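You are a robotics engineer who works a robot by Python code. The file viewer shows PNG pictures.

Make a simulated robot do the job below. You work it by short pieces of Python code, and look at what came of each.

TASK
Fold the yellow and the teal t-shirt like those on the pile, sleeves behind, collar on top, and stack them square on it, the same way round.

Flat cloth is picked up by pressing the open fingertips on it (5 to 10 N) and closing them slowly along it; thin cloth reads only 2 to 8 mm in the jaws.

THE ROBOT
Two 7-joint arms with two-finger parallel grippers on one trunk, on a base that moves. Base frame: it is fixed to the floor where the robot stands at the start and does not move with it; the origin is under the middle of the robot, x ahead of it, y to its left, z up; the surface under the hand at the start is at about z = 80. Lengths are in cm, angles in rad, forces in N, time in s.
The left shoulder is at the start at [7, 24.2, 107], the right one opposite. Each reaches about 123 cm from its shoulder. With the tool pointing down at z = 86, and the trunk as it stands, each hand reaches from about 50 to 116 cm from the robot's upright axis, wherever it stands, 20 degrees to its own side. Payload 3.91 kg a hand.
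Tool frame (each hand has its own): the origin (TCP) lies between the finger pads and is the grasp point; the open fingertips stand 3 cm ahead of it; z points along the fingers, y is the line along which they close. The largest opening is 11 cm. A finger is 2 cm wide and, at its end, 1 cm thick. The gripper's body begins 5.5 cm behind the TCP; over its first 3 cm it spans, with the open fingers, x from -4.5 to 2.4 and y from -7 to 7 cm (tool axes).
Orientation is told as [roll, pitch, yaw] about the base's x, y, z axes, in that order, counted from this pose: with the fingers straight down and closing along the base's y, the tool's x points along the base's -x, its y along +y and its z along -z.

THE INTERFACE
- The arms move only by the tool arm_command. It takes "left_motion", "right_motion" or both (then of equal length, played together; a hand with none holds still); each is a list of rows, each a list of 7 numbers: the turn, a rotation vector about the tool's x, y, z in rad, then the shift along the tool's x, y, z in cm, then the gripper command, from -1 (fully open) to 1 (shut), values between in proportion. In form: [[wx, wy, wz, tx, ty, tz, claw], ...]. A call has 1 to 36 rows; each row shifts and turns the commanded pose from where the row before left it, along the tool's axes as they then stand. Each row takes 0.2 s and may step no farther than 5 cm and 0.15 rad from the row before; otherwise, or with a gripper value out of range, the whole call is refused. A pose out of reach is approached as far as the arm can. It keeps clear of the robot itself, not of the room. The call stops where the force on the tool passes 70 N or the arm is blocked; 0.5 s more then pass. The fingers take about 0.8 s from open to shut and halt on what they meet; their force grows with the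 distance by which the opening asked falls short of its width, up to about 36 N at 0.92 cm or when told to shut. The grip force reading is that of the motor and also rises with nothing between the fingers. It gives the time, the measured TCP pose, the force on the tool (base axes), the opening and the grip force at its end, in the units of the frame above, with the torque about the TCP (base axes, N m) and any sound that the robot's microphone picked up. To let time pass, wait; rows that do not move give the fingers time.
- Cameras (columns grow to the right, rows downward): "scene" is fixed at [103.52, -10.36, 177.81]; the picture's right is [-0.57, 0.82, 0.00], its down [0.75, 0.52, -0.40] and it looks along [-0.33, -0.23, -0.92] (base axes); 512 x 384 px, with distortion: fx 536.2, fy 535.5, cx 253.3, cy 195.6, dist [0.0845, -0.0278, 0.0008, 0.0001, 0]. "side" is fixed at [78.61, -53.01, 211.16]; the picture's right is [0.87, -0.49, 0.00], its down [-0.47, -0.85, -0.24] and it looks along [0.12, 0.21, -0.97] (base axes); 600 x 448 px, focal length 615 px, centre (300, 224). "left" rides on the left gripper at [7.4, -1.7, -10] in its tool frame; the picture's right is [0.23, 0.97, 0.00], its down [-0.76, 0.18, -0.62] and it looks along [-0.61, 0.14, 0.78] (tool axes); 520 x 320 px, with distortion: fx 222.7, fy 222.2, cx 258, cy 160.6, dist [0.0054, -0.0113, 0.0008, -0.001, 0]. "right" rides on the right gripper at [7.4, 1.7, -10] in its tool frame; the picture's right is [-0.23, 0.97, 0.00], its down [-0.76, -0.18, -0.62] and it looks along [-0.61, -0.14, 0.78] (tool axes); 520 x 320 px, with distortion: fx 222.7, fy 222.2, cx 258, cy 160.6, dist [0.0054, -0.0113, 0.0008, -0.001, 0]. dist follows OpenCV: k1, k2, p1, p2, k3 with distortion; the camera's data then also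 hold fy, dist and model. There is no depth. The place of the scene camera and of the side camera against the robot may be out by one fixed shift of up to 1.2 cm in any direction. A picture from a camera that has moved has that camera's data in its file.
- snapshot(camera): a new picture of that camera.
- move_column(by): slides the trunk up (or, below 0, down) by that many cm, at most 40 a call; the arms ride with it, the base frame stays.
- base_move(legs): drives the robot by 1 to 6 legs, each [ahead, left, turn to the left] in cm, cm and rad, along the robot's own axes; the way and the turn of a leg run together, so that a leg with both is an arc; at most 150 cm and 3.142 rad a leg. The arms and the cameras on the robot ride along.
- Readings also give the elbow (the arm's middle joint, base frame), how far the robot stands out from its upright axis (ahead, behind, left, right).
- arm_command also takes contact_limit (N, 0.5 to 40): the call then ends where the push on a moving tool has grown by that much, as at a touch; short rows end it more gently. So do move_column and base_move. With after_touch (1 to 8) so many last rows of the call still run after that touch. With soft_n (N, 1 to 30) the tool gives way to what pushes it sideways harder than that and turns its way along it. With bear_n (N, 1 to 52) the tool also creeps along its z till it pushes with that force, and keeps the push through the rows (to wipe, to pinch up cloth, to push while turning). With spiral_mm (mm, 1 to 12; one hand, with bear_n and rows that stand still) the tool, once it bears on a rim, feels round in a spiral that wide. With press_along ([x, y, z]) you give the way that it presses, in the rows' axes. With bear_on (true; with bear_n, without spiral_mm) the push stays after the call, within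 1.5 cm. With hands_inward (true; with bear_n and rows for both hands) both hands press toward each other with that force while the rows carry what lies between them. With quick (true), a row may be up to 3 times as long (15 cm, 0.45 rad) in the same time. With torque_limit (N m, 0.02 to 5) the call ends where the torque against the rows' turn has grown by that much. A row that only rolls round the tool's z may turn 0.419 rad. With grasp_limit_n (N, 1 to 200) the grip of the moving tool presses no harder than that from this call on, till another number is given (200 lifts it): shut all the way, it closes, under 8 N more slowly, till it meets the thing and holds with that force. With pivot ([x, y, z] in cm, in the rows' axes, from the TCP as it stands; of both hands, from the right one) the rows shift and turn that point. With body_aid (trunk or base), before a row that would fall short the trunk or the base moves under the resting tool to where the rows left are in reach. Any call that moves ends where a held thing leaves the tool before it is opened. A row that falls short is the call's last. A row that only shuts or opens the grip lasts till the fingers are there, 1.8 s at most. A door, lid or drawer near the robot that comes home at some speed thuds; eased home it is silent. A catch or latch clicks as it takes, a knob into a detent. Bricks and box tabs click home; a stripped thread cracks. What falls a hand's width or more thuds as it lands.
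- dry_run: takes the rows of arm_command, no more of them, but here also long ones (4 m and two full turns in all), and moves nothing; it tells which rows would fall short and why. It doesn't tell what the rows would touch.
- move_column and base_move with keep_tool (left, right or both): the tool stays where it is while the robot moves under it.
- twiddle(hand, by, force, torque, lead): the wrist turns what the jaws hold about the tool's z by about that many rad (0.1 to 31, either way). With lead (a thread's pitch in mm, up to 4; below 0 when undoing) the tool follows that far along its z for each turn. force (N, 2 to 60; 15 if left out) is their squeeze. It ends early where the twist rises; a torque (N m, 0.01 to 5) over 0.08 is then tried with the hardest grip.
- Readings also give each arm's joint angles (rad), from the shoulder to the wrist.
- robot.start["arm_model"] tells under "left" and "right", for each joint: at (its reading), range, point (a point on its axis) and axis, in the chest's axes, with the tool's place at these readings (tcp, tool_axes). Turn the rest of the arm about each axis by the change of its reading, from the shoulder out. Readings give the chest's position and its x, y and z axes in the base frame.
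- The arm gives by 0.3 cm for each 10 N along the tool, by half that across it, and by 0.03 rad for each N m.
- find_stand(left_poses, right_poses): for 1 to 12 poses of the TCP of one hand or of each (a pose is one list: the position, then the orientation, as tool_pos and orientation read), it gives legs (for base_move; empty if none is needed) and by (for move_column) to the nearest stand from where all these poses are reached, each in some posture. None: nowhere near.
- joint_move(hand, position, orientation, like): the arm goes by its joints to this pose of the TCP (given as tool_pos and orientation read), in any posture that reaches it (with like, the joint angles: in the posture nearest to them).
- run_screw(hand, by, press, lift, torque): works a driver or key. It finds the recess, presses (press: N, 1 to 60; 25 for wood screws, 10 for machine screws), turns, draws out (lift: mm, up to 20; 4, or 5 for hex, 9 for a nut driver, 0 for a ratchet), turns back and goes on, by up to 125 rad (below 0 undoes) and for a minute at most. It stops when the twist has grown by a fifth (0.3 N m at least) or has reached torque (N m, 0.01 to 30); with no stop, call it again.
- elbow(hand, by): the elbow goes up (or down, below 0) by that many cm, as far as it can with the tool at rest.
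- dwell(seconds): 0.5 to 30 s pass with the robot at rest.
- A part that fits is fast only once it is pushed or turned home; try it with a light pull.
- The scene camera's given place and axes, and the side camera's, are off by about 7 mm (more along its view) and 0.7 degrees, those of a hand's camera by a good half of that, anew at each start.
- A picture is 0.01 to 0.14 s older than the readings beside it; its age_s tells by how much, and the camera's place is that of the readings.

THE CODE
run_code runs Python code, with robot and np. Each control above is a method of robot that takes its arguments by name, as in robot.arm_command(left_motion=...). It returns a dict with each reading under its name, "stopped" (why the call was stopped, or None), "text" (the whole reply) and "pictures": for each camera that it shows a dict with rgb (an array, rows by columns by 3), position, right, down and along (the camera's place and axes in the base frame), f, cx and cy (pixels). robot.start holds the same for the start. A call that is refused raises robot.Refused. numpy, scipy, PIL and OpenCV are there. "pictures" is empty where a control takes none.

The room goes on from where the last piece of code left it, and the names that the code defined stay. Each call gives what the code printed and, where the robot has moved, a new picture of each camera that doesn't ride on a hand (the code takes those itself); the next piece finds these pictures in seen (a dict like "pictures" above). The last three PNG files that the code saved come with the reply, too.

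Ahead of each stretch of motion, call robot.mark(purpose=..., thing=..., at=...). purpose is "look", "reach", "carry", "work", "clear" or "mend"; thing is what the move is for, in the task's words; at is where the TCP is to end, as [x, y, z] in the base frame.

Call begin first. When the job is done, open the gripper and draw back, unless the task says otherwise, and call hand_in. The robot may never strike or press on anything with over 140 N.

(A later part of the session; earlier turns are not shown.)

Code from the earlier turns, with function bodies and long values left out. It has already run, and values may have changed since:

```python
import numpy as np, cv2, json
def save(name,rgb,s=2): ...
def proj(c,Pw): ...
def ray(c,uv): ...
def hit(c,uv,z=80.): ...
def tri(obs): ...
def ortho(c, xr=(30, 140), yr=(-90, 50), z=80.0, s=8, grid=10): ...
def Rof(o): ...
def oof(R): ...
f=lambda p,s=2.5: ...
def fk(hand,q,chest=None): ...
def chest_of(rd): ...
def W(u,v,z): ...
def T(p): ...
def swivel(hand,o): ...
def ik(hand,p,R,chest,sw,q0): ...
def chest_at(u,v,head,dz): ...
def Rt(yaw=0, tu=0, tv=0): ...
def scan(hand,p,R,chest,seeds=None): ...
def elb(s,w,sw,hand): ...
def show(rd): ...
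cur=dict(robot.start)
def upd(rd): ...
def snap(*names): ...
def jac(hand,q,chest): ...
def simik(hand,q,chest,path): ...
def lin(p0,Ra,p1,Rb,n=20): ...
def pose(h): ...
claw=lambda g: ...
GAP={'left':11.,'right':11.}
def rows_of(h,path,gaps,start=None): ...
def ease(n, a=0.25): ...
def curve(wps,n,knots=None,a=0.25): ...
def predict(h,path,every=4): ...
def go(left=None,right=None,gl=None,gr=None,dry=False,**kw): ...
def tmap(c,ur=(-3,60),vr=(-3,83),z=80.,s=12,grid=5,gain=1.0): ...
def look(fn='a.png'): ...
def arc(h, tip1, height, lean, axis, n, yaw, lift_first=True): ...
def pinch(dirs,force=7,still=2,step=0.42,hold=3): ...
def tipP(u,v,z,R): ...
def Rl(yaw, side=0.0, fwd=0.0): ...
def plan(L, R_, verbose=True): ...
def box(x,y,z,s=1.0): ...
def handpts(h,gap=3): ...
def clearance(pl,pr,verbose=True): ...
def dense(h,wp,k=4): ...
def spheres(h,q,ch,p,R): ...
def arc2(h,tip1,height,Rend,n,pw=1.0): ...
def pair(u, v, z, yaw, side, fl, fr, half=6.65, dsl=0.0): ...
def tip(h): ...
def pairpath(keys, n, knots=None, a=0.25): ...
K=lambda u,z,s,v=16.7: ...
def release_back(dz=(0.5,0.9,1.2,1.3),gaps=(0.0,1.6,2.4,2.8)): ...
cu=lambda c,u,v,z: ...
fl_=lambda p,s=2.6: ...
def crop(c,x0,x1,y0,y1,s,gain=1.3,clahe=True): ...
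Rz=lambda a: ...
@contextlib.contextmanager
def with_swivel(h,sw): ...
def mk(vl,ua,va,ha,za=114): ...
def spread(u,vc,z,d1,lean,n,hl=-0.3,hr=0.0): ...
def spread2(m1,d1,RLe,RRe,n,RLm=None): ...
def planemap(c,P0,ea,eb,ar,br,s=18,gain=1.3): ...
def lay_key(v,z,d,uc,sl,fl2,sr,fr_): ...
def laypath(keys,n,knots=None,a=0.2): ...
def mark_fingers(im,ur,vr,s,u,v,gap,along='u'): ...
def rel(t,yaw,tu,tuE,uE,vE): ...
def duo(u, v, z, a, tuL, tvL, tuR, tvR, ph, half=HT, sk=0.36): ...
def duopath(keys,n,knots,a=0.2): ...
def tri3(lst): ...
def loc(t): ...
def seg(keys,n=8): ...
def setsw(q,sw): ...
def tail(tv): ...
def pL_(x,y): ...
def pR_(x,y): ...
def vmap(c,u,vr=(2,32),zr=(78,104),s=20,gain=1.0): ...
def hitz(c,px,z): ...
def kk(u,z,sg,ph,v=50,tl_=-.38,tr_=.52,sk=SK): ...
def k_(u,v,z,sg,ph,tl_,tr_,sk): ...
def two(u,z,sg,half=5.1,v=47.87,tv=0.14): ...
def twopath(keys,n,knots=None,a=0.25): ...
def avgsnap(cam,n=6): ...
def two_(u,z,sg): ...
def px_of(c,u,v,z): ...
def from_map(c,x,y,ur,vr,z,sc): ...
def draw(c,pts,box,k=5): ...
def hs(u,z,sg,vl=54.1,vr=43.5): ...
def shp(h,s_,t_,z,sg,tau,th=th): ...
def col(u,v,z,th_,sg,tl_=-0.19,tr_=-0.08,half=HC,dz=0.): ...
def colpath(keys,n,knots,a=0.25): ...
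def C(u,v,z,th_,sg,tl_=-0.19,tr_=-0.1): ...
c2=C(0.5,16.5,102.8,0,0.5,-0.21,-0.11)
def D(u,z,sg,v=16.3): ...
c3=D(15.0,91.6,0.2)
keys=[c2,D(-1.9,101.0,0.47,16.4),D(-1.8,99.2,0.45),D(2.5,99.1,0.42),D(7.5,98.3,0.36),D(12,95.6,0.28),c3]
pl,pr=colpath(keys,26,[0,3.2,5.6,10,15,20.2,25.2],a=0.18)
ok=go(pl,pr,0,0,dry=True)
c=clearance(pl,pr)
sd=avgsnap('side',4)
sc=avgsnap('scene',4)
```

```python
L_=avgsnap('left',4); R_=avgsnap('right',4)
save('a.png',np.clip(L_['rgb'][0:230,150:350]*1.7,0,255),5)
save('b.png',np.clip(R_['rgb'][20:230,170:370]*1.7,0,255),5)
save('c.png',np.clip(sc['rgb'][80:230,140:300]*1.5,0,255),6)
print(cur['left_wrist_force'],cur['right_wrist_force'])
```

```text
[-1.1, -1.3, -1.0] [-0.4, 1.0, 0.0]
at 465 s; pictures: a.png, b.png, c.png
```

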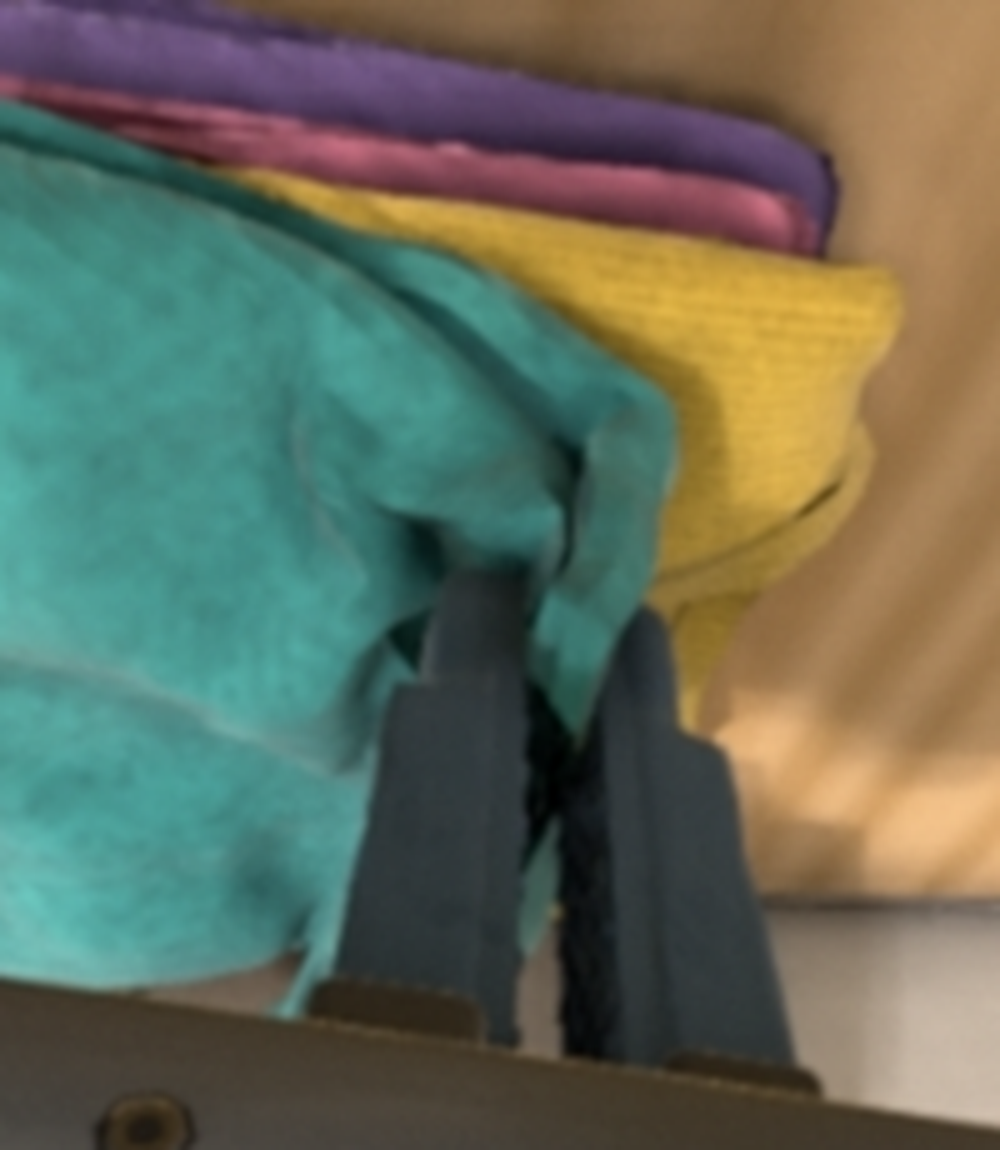

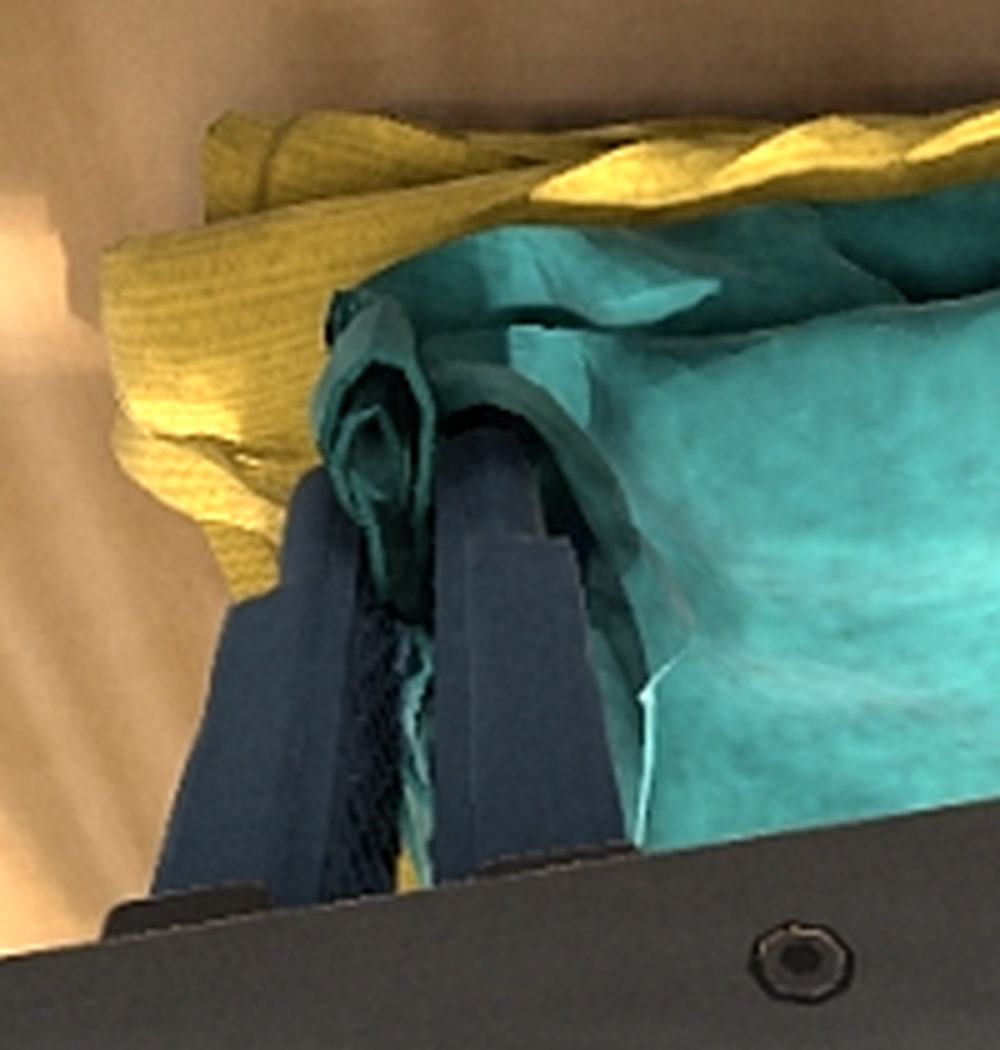

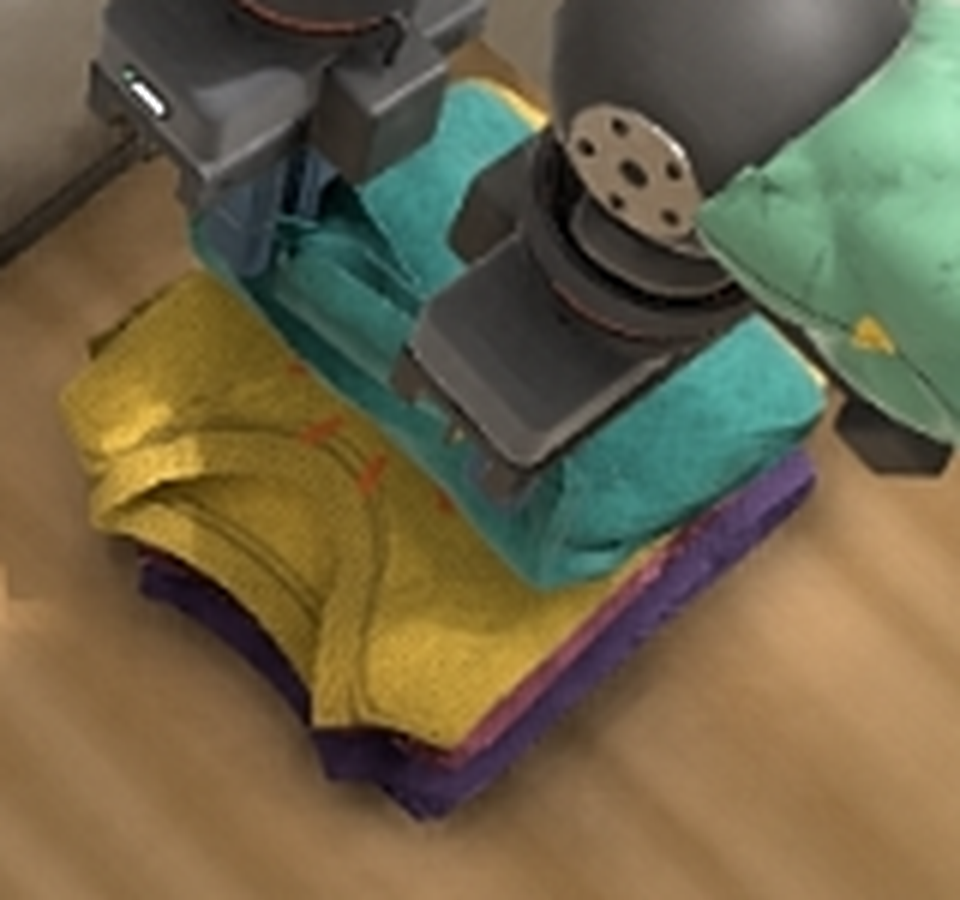

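```python
c4=D(15.7,89.8,0.12); c5=D(18.7,90.0,0.12)
pl,pr=colpath([c3,c4],6,[0,1])
res=clearance(pl,pr); print(go(pl,pr,0.,0.,dry=True))
pl2,pr2=colpath([c3,c4,c5,D(25,90.0,0.15)],24,[0,1,2,3])
res=clearance(pl2,pr2); print(res.round(1)[::3]); print(go(pl2,pr2,0.,0.,dry=True))
```

```text
clear: arms 3.2 (row 0), right wall 2.6 (row 5), back wall 35.8, above table 13.0
left rows 6 max step 0.42 0.016
left elbow end [ -1.  75. 109.] min v 74.7 min z 109.3 q end [ 0.78 -0.25 -1.32  1.26  0.63 -1.45 -0.22] margin [1.93 0.15 1.22 1.19 2.23 0.54 2.78] err 0.0
right rows 6 max step 0.39 0.017
right elbow end [-36.  13.  99.] min v 13.4 min z 99.2 q end [-0.05  0.57  0.18  1.89  0.47 -1.77 -1.57] margin [1.06 0.96 2.35 0.56 2.39 0.23 1.43] err 0.0
every row is in reach
True
clear: arms 3.2 (row 0), right wall 2.6 (row 23), back wall 26.8, above table 13.0
[[ 3.2  2.7 37.3 13. ]
 [ 3.2  2.7 36.9 13. ]
 [ 3.3  2.6 36.2 13.1]
 [ 3.3  2.6 35.5 13.1]
 [ 3.3  2.6 34.2 13.1]
 [ 3.3  2.6 32.4 13.2]
 [ 3.3  2.6 29.8 13.4]
 [ 3.3  2.6 27.4 13.6]]
left rows 24 max step 0.96 0.015
left elbow end [  1.  73. 113.] min v 72.5 min z 109.2 q end [ 0.86 -0.29 -1.27  1.05  0.67 -1.36 -0.35] margin [1.93 0.11 1.22 1.02 2.19 0.54 2.65] err 0.0
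right rows 24 max step 0.96 0.015
right elbow end [-27.  14. 100.] min v 13.4 min z 99.1 q end [ 0.14  0.55  0.08  1.72  0.44 -1.73 -1.59] margin [1.06 0.96 2.35 0.56 2.39 0.23 1.42] err 0.0
every row is in reach
True
at 465 s; pictures: scene, side
```

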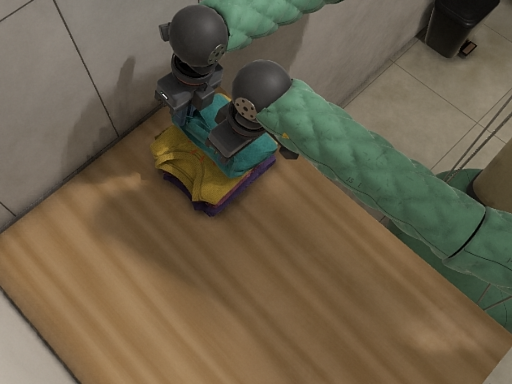

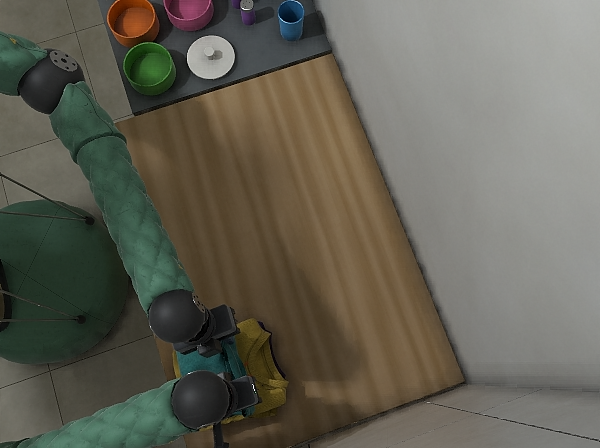

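```python
robot.mark(purpose='carry',thing='teal t-shirt',at=[float(x) for x in W(15.7,16.3,92.8)])
pl,pr=colpath([c3,c4],5,[0,1])
rd=go(pl,pr,0.,0.); print(rd['stopped'],tip('left'),tip('right'),rd['left_wrist_force'],rd['right_wrist_force'])
s0=snap('left','right')
if rd['stopped'] is None and max(abs(rd['left_wrist_force'][2]),abs(rd['right_wrist_force'][2]))<4:
    robot.mark(purpose='clear',thing='teal t-shirt',at=[float(x) for x in W(18.3,16.3,93)])
    pl,pr=colpath([c4,c5],7,[0,1])
    pl=[pose('left')]*2+pl; pr=[pose('right')]*2+pr
    us=np.array([T(p+3*R[:,2])[0] for p,R in pl])-15.7
    g=np.clip(np.r_[1.5,1.9,2*us[3:]+1.6,7.0],1.5,7.0); g=np.maximum.accumulate(g); print(g.round(1))
    rd=go(pl,pr,g,g); print(rd['stopped'],tip('left'),tip('right'),rd['left_finger_gap'],rd['right_finger_gap'])
s=look('a.png')
save('b.png',np.vstack([s0['left']['rgb'],s0['right']['rgb']]),1.5)
sd=avgsnap('side',4); save('c.png',tmap(sd,(-8,35),(-3,40),z=88,s=20,gain=1.2),1)
```

```text
t 466.0 stopped None
  left uvz [15.35 22.71 92.71] ori [0.122, -0.208, -1.761] F [-0.6, -1.0, -0.3] gap 0.66 gF 28.5 elbow [ -1.  75. 109.] q [ 0.78 -0.25 -1.33  1.26  0.62 -1.45 -0.22]
  right uvz [15.32 10.84 92.78] ori [-0.117, 0.113, 1.382] F [0.0, 1.2, 0.2] gap 0.66 gF 10.5 elbow [-36.  14.  99.] q [-0.05  0.56  0.18  1.9   0.47 -1.77 -1.57]
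None [15.71189381 22.08689606 89.79648007] [15.66449795 10.49830136 89.81951241] [-0.6, -1.0, -0.3] [0.0, 1.2, 0.2]
[1.5 1.9 3.1 4.1 5.1 6.2 7.  7.  7. ]
t 468.8 stopped None
  left uvz [18.31 22.69 92.84] ori [0.115, -0.215, -1.766] F [-0.5, -0.7, -0.5] gap 7.0 gF 0.1 elbow [ -0.  75. 110.] q [ 0.8  -0.26 -1.3   1.2   0.65 -1.42 -0.27]
  right uvz [18.38 10.88 92.9 ] ori [-0.117, 0.115, 1.382] F [-0.4, 0.6, 0.0] gap 6.97 gF 0.1 elbow [-33.  14. 100.] q [ 0.02  0.57  0.14  1.84  0.46 -1.77 -1.57]
None [18.64907959 22.0443822  89.92843024] [18.72695891 10.53129031 89.94019026] 7.0 6.97
at 470 s; pictures: scene, side, a.png, b.png, c.png
```

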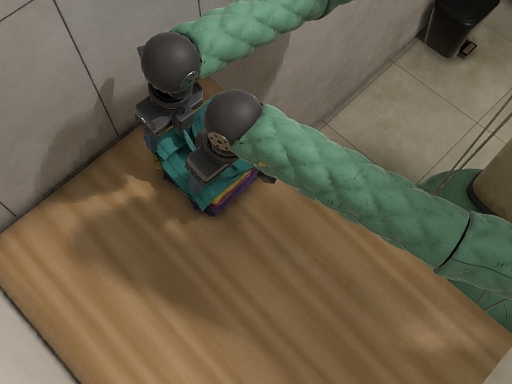

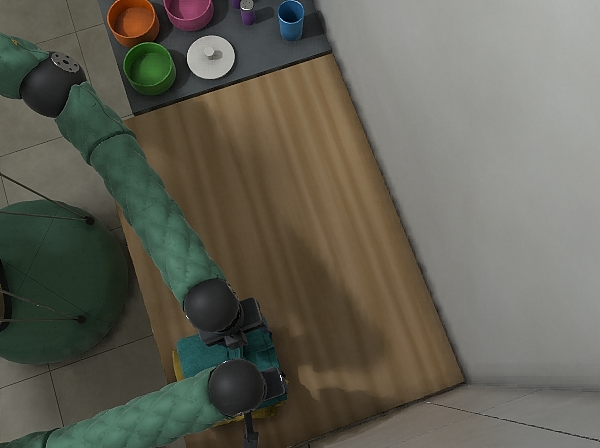

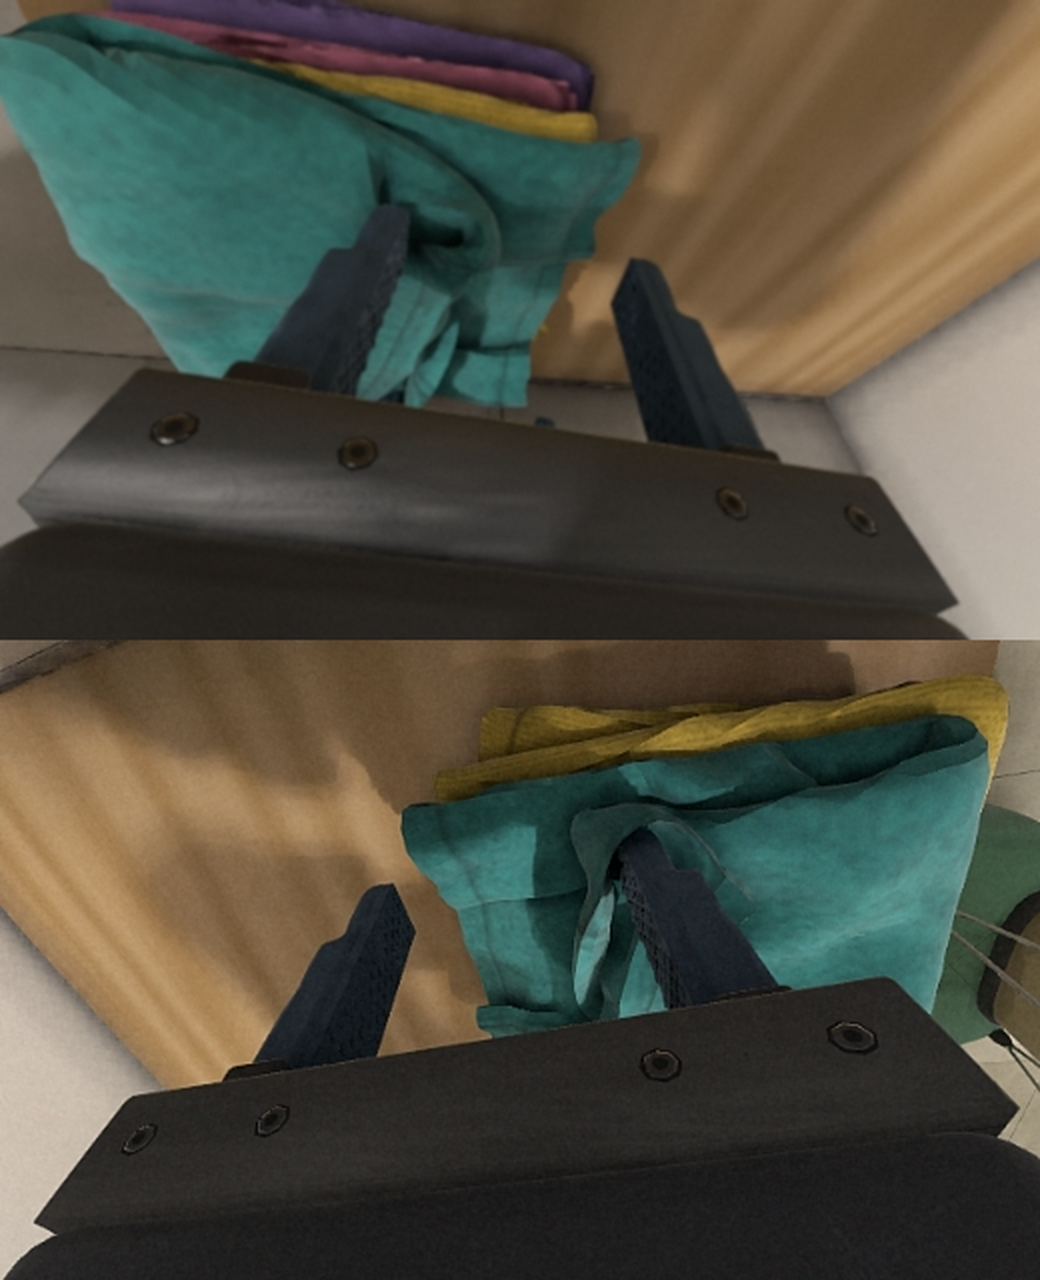

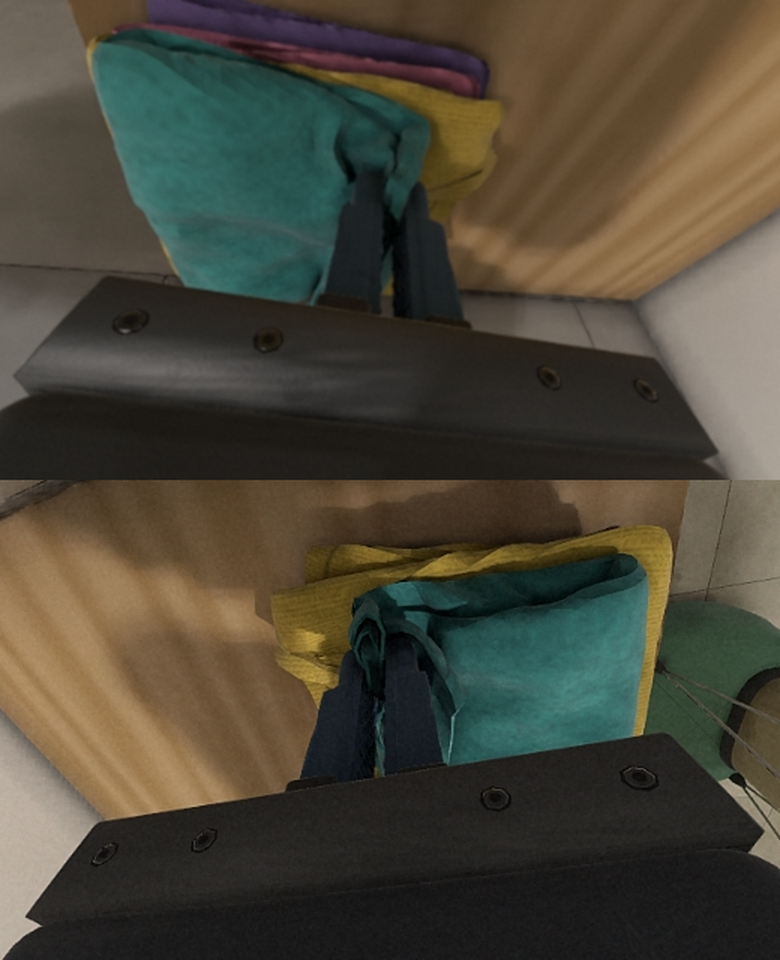

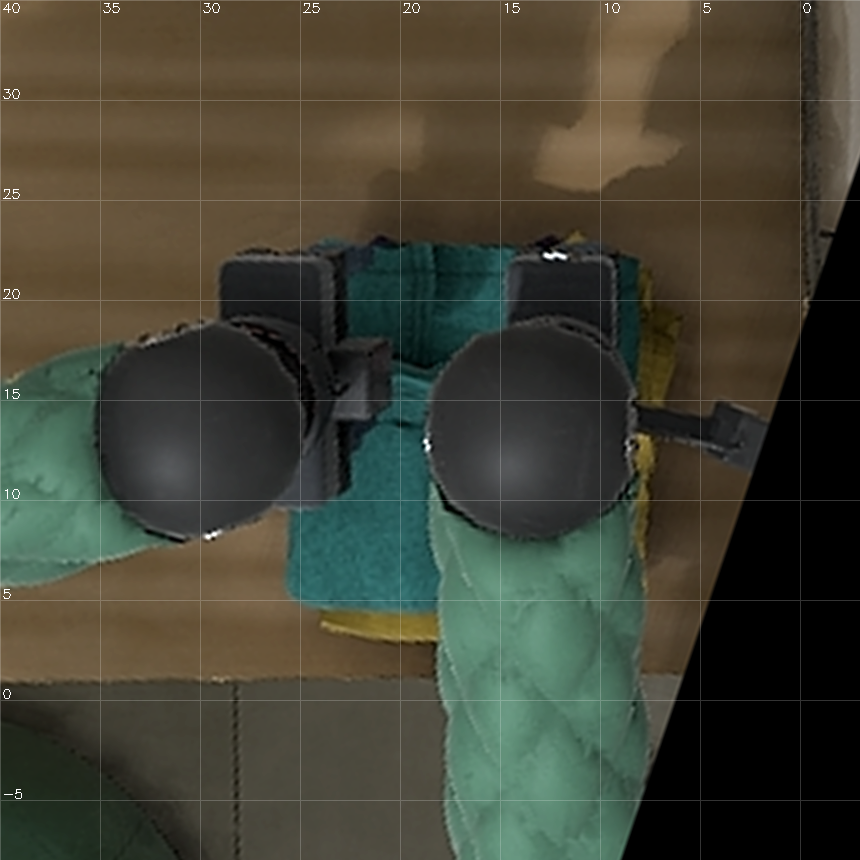

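```python
L_=avgsnap('left',4); R_=avgsnap('right',4); sc=avgsnap('scene',4)
save('a.png',np.clip(L_['rgb'][20:220,110:340]*1.7,0,255),5)
save('b.png',np.clip(R_['rgb'][40:210,190:420]*1.9,0,255),5)
save('c.png',np.clip(sc['rgb'][90:230,130:290]*1.6,0,255),6)
print(cur['left_wrist_force'],cur['right_wrist_force'])
```

```text
[-0.5, -0.7, -0.5] [-0.4, 0.6, 0.0]
at 470 s; pictures: a.png, b.png, c.png
```

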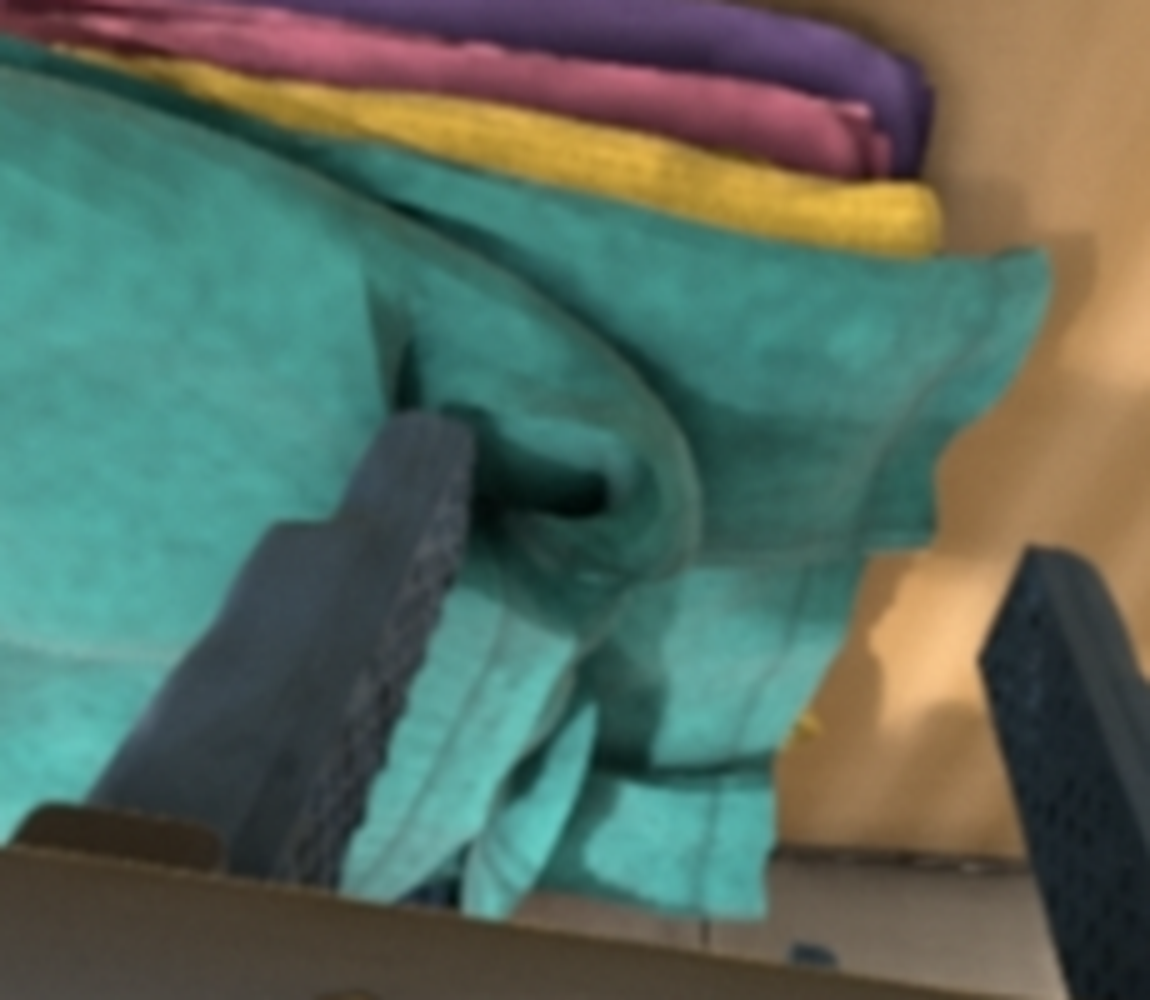

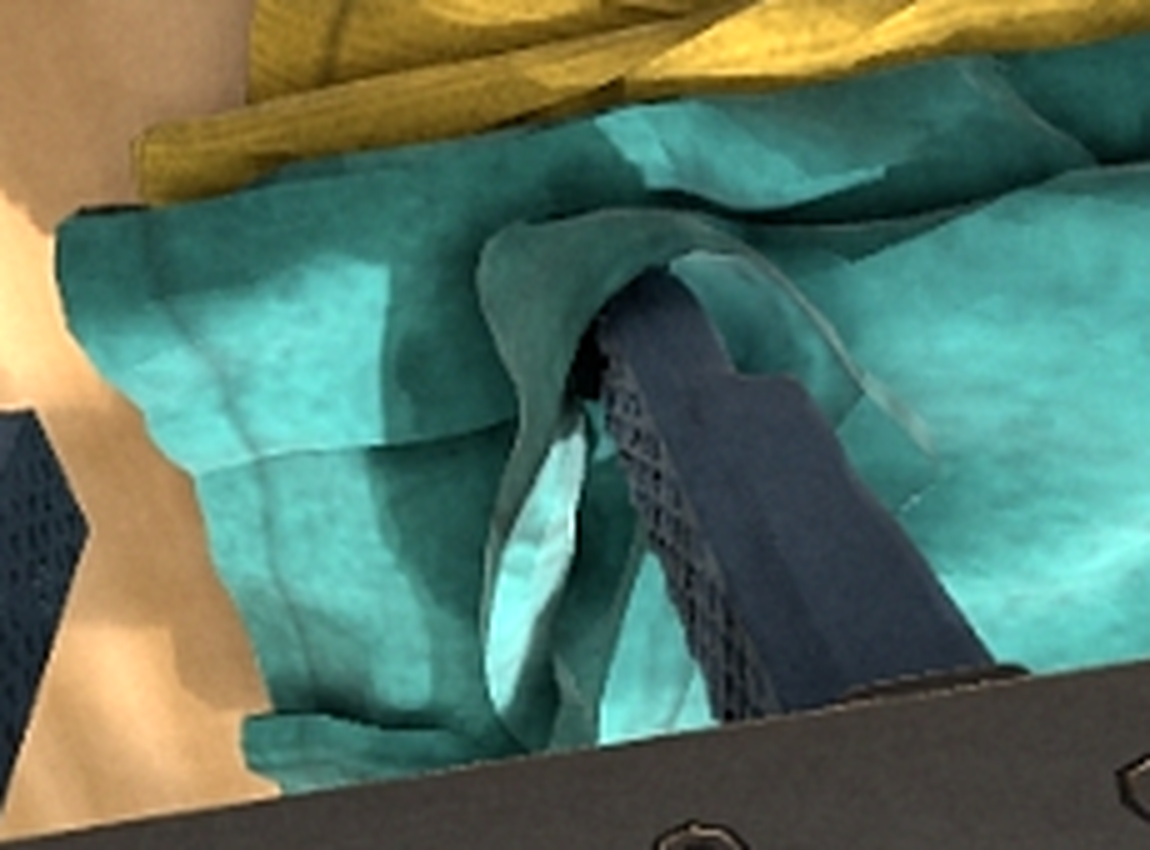

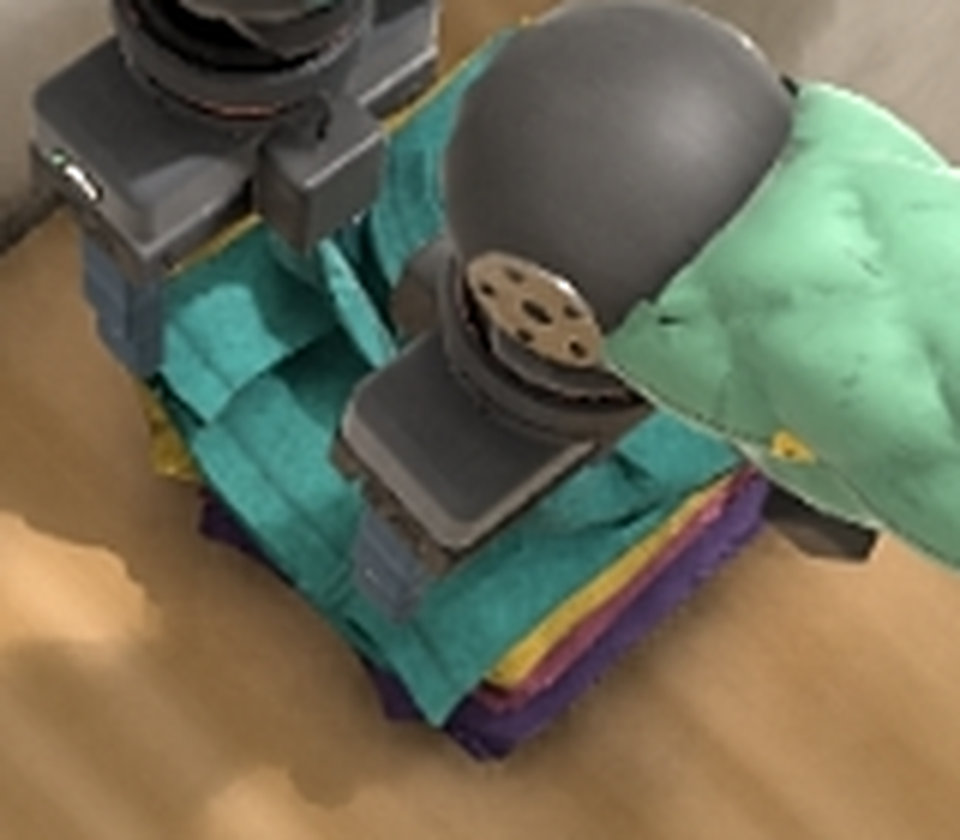

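```python
c6=D(22.7,91.0,0.14)
pl,pr=colpath([c5,c6],8,[0,1])
res=clearance(pl,pr)
if res[:,0].min()>2.8 and res[:,1].min()>2.2:
    robot.mark(purpose='work',thing='collar of the teal t-shirt',at=[float(x) for x in W(22.3,16.3,94)])
    rd=go(pl,pr,7.,7.); print(tip('left'),tip('right'))
s=look('a.png')
sd=avgsnap('side',4); save('c.png',tmap(sd,(-8,35),(-3,40),z=88,s=20,gain=1.2),1)
```

```text
clear: arms 3.3 (row 7), right wall 2.6 (row 7), back wall 29.0, above table 13.1
t 472.1 stopped None
  left uvz [22.37 22.68 93.95] ori [0.143, -0.204, -1.763] F [-0.7, -0.9, -0.7] gap 7.0 gF 0.1 elbow [  1.  74. 112.] q [ 0.85 -0.28 -1.29  1.13  0.66 -1.4  -0.3 ]
  right uvz [22.31 10.86 93.97] ori [-0.141, 0.112, 1.389] F [-0.5, 0.5, -0.1] gap 6.97 gF 0.0 elbow [-29.  14. 100.] q [ 0.1   0.56  0.11  1.78  0.46 -1.76 -1.58]
[22.79094007 22.07474588 91.04219412] [22.72732075 10.52620355 91.01838193]
at 473 s; pictures: scene, side, a.png, c.png
```

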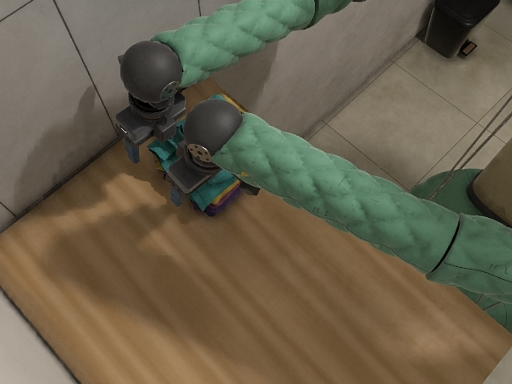

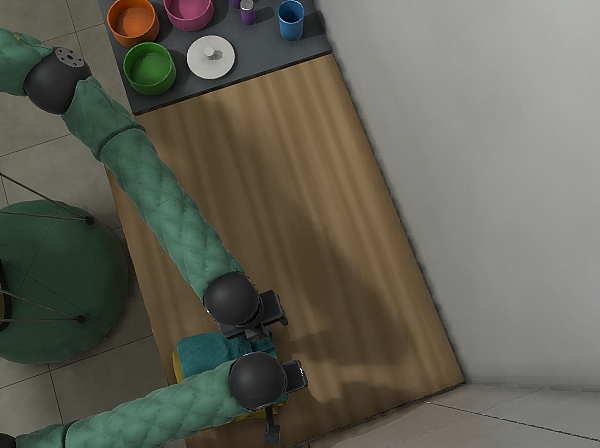

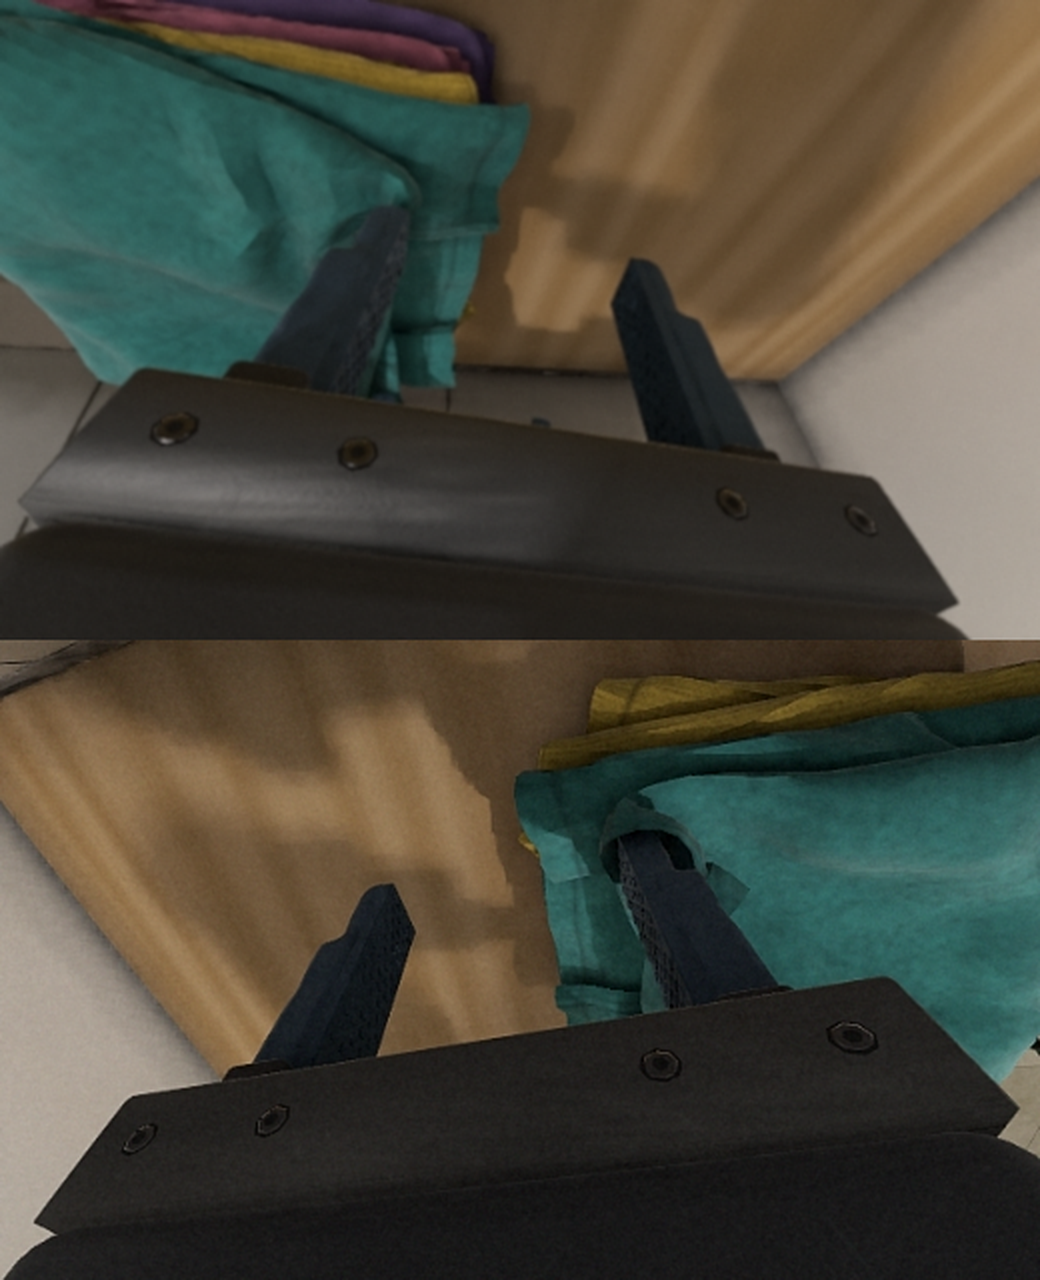

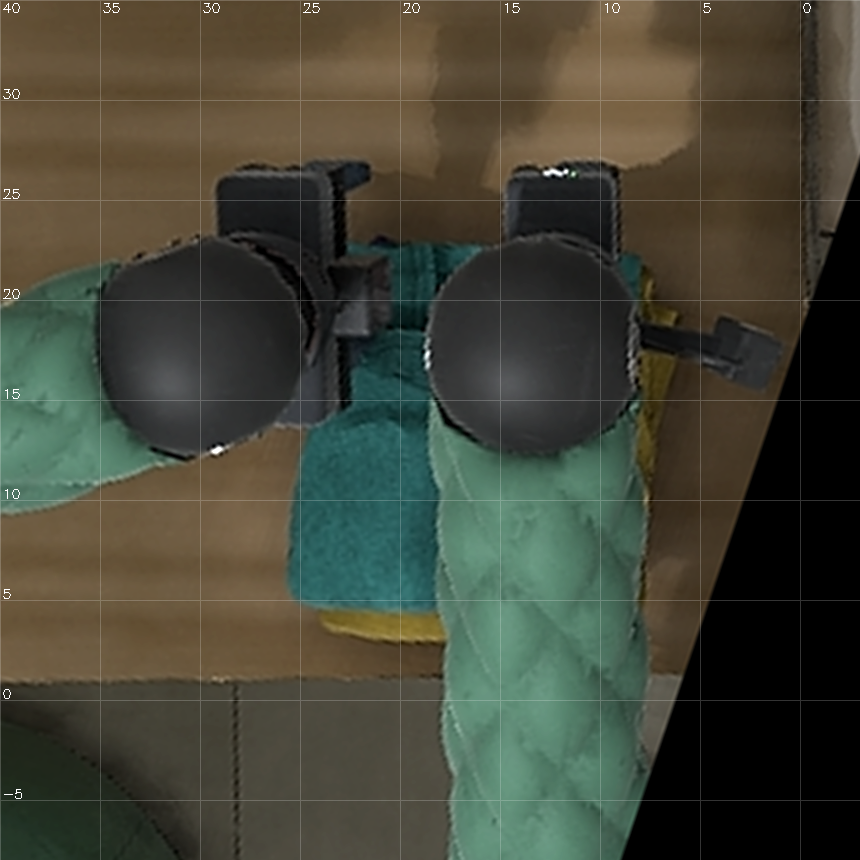

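```python
L_=avgsnap('left',4); R_=avgsnap('right',4); sc=avgsnap('scene',4)
save('a.png',np.clip(L_['rgb'][30:210,80:290]*1.9,0,255),5)
save('b.png',np.clip(R_['rgb'][40:200,240:420]*2.2,0,255),6)
save('c.png',np.clip(sc['rgb'][90:230,110:270]*1.6,0,255),6)
```

```text
at 477 s; pictures: a.png, b.png, c.png
```

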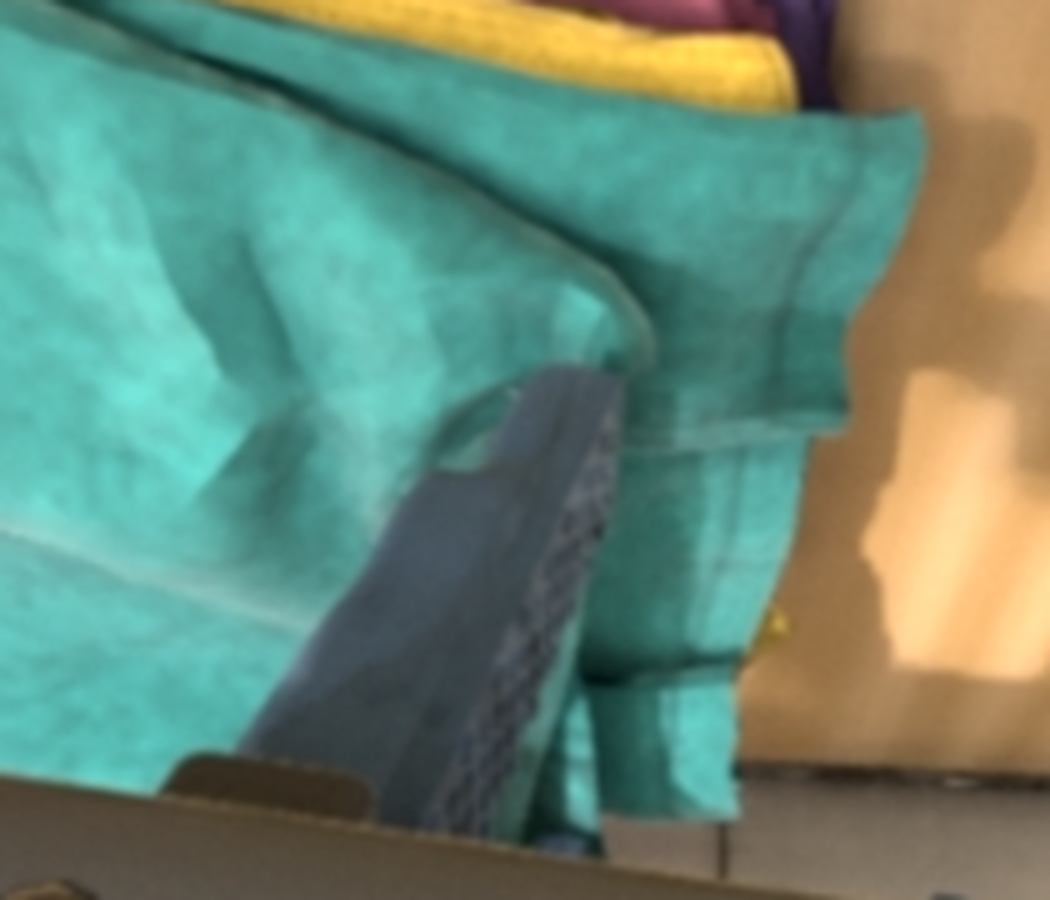

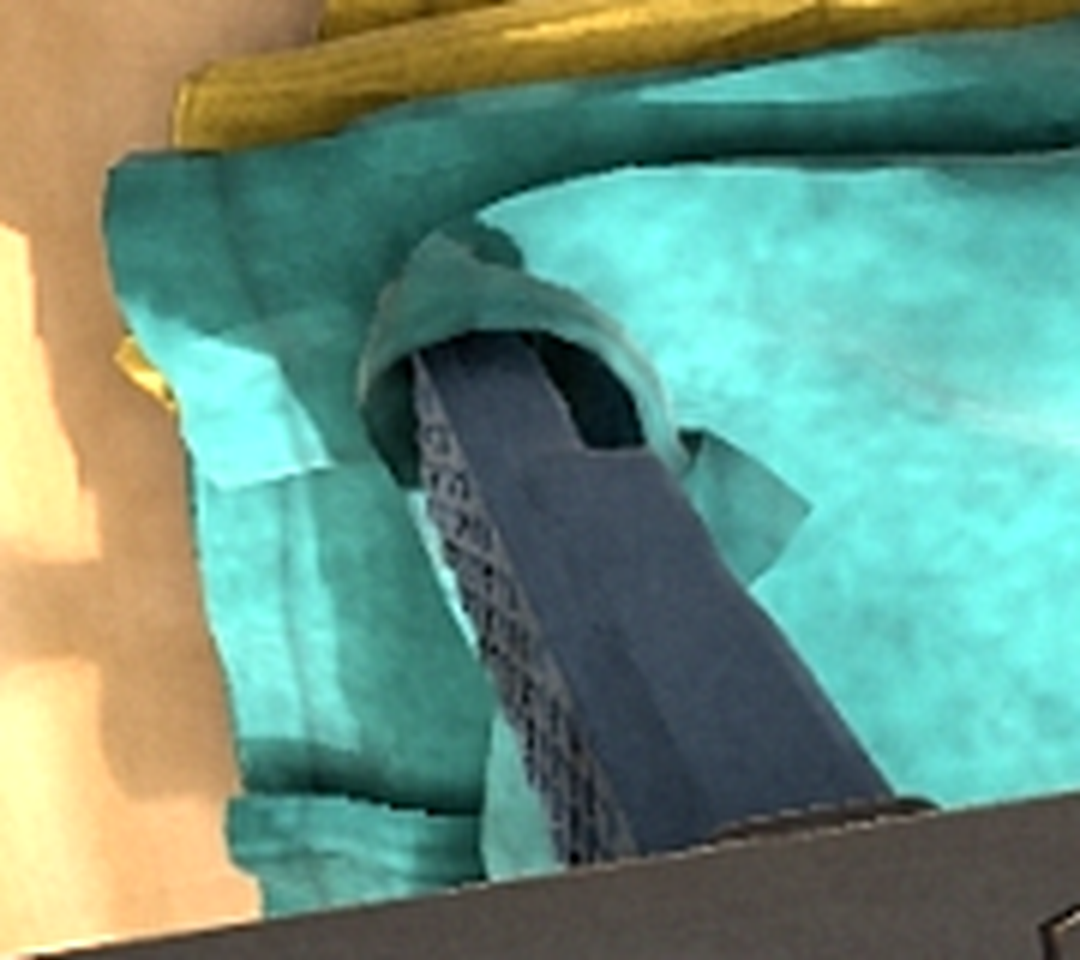

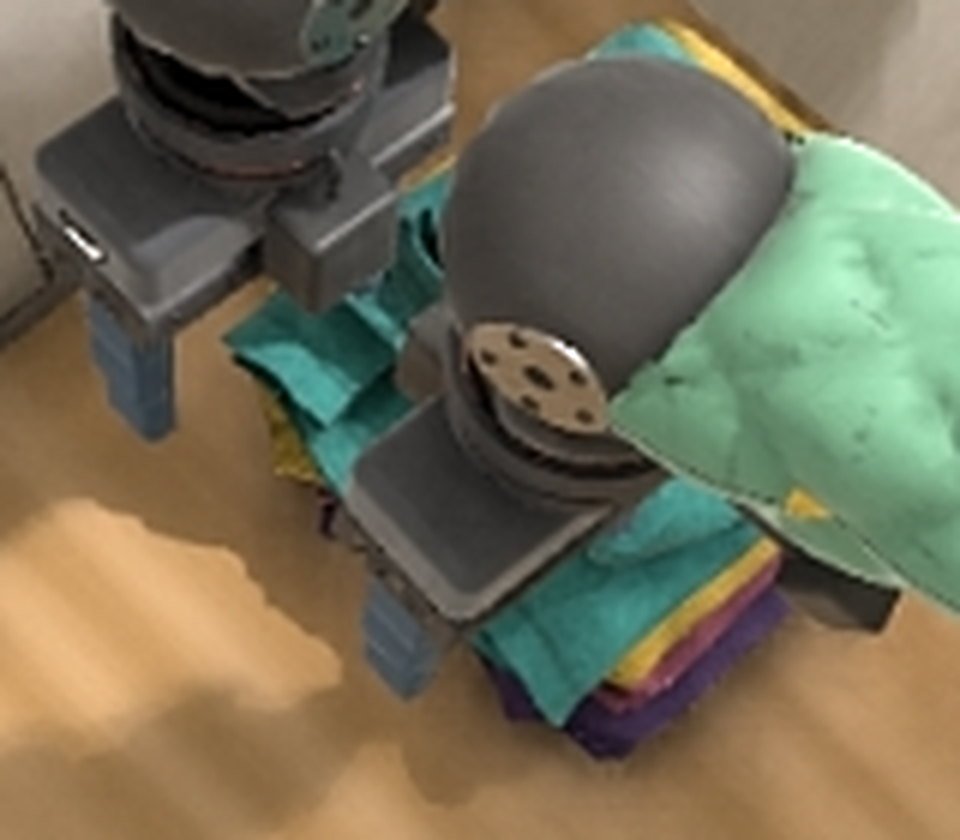

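```python
c7=D(23.5,97.0,0.2,v=16.5)
pl,pr=colpath([c6,c7],8,[0,1])
res=clearance(pl,pr); ok=go(pl,pr,7.,7.,dry=True)
if ok and res[:,0].min()>2.8 and res[:,1].min()>2.2:
    robot.mark(purpose='clear',thing='teal t-shirt',at=[float(x) for x in W(22.9,16.5,100)])
    rd=go(pl,pr,7.,7.); print(tip('left'),tip('right'))
s=look('a.png')
sd=avgsnap('side',4); save('c.png',tmap(sd,(-8,35),(-3,40),z=88,s=20,gain=1.2),1)
sc=avgsnap('scene',4); save('b.png',np.clip(sc['rgb'][70:230,110:290]*1.6,0,255),5)
```

```text
clear: arms 3.3 (row 7), right wall 2.6 (row 0), back wall 28.8, above table 13.6
left rows 8 max step 0.9 0.009
left elbow end [  3.  74. 114.] min v 73.3 min z 112.5 q end [ 0.9  -0.26 -1.27  1.22  0.65 -1.46 -0.27] margin [2.01 0.12 1.28 1.09 2.19 0.54 2.7 ] err 0.0
right rows 8 max step 0.91 0.009
right elbow end [-28.  13. 101.] min v 13.0 min z 99.9 q end [ 0.13  0.58  0.14  1.85  0.48 -1.81 -1.56] margin [1.25 0.97 2.43 0.66 2.38 0.19 1.42] err 0.0
every row is in reach
t 481.1 stopped None
  left uvz [22.89 22.93 99.94] ori [0.208, -0.208, -1.777] F [-0.7, -1.0, -1.0] gap 7.0 gF 0.0 elbow [  3.  75. 114.] q [ 0.9  -0.26 -1.27  1.23  0.64 -1.46 -0.27]
  right uvz [22.86 11.1  99.9 ] ori [-0.201, 0.113, 1.381] F [-0.2, 0.4, -0.2] gap 6.97 gF 0.3 elbow [-28.  14. 101.] q [ 0.12  0.58  0.14  1.86  0.48 -1.8  -1.56]
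[23.48844904 22.30534105 97.06793099] [23.45739364 10.76497631 96.97914567]
at 483 s; pictures: scene, side, a.png, c.png, b.png
```

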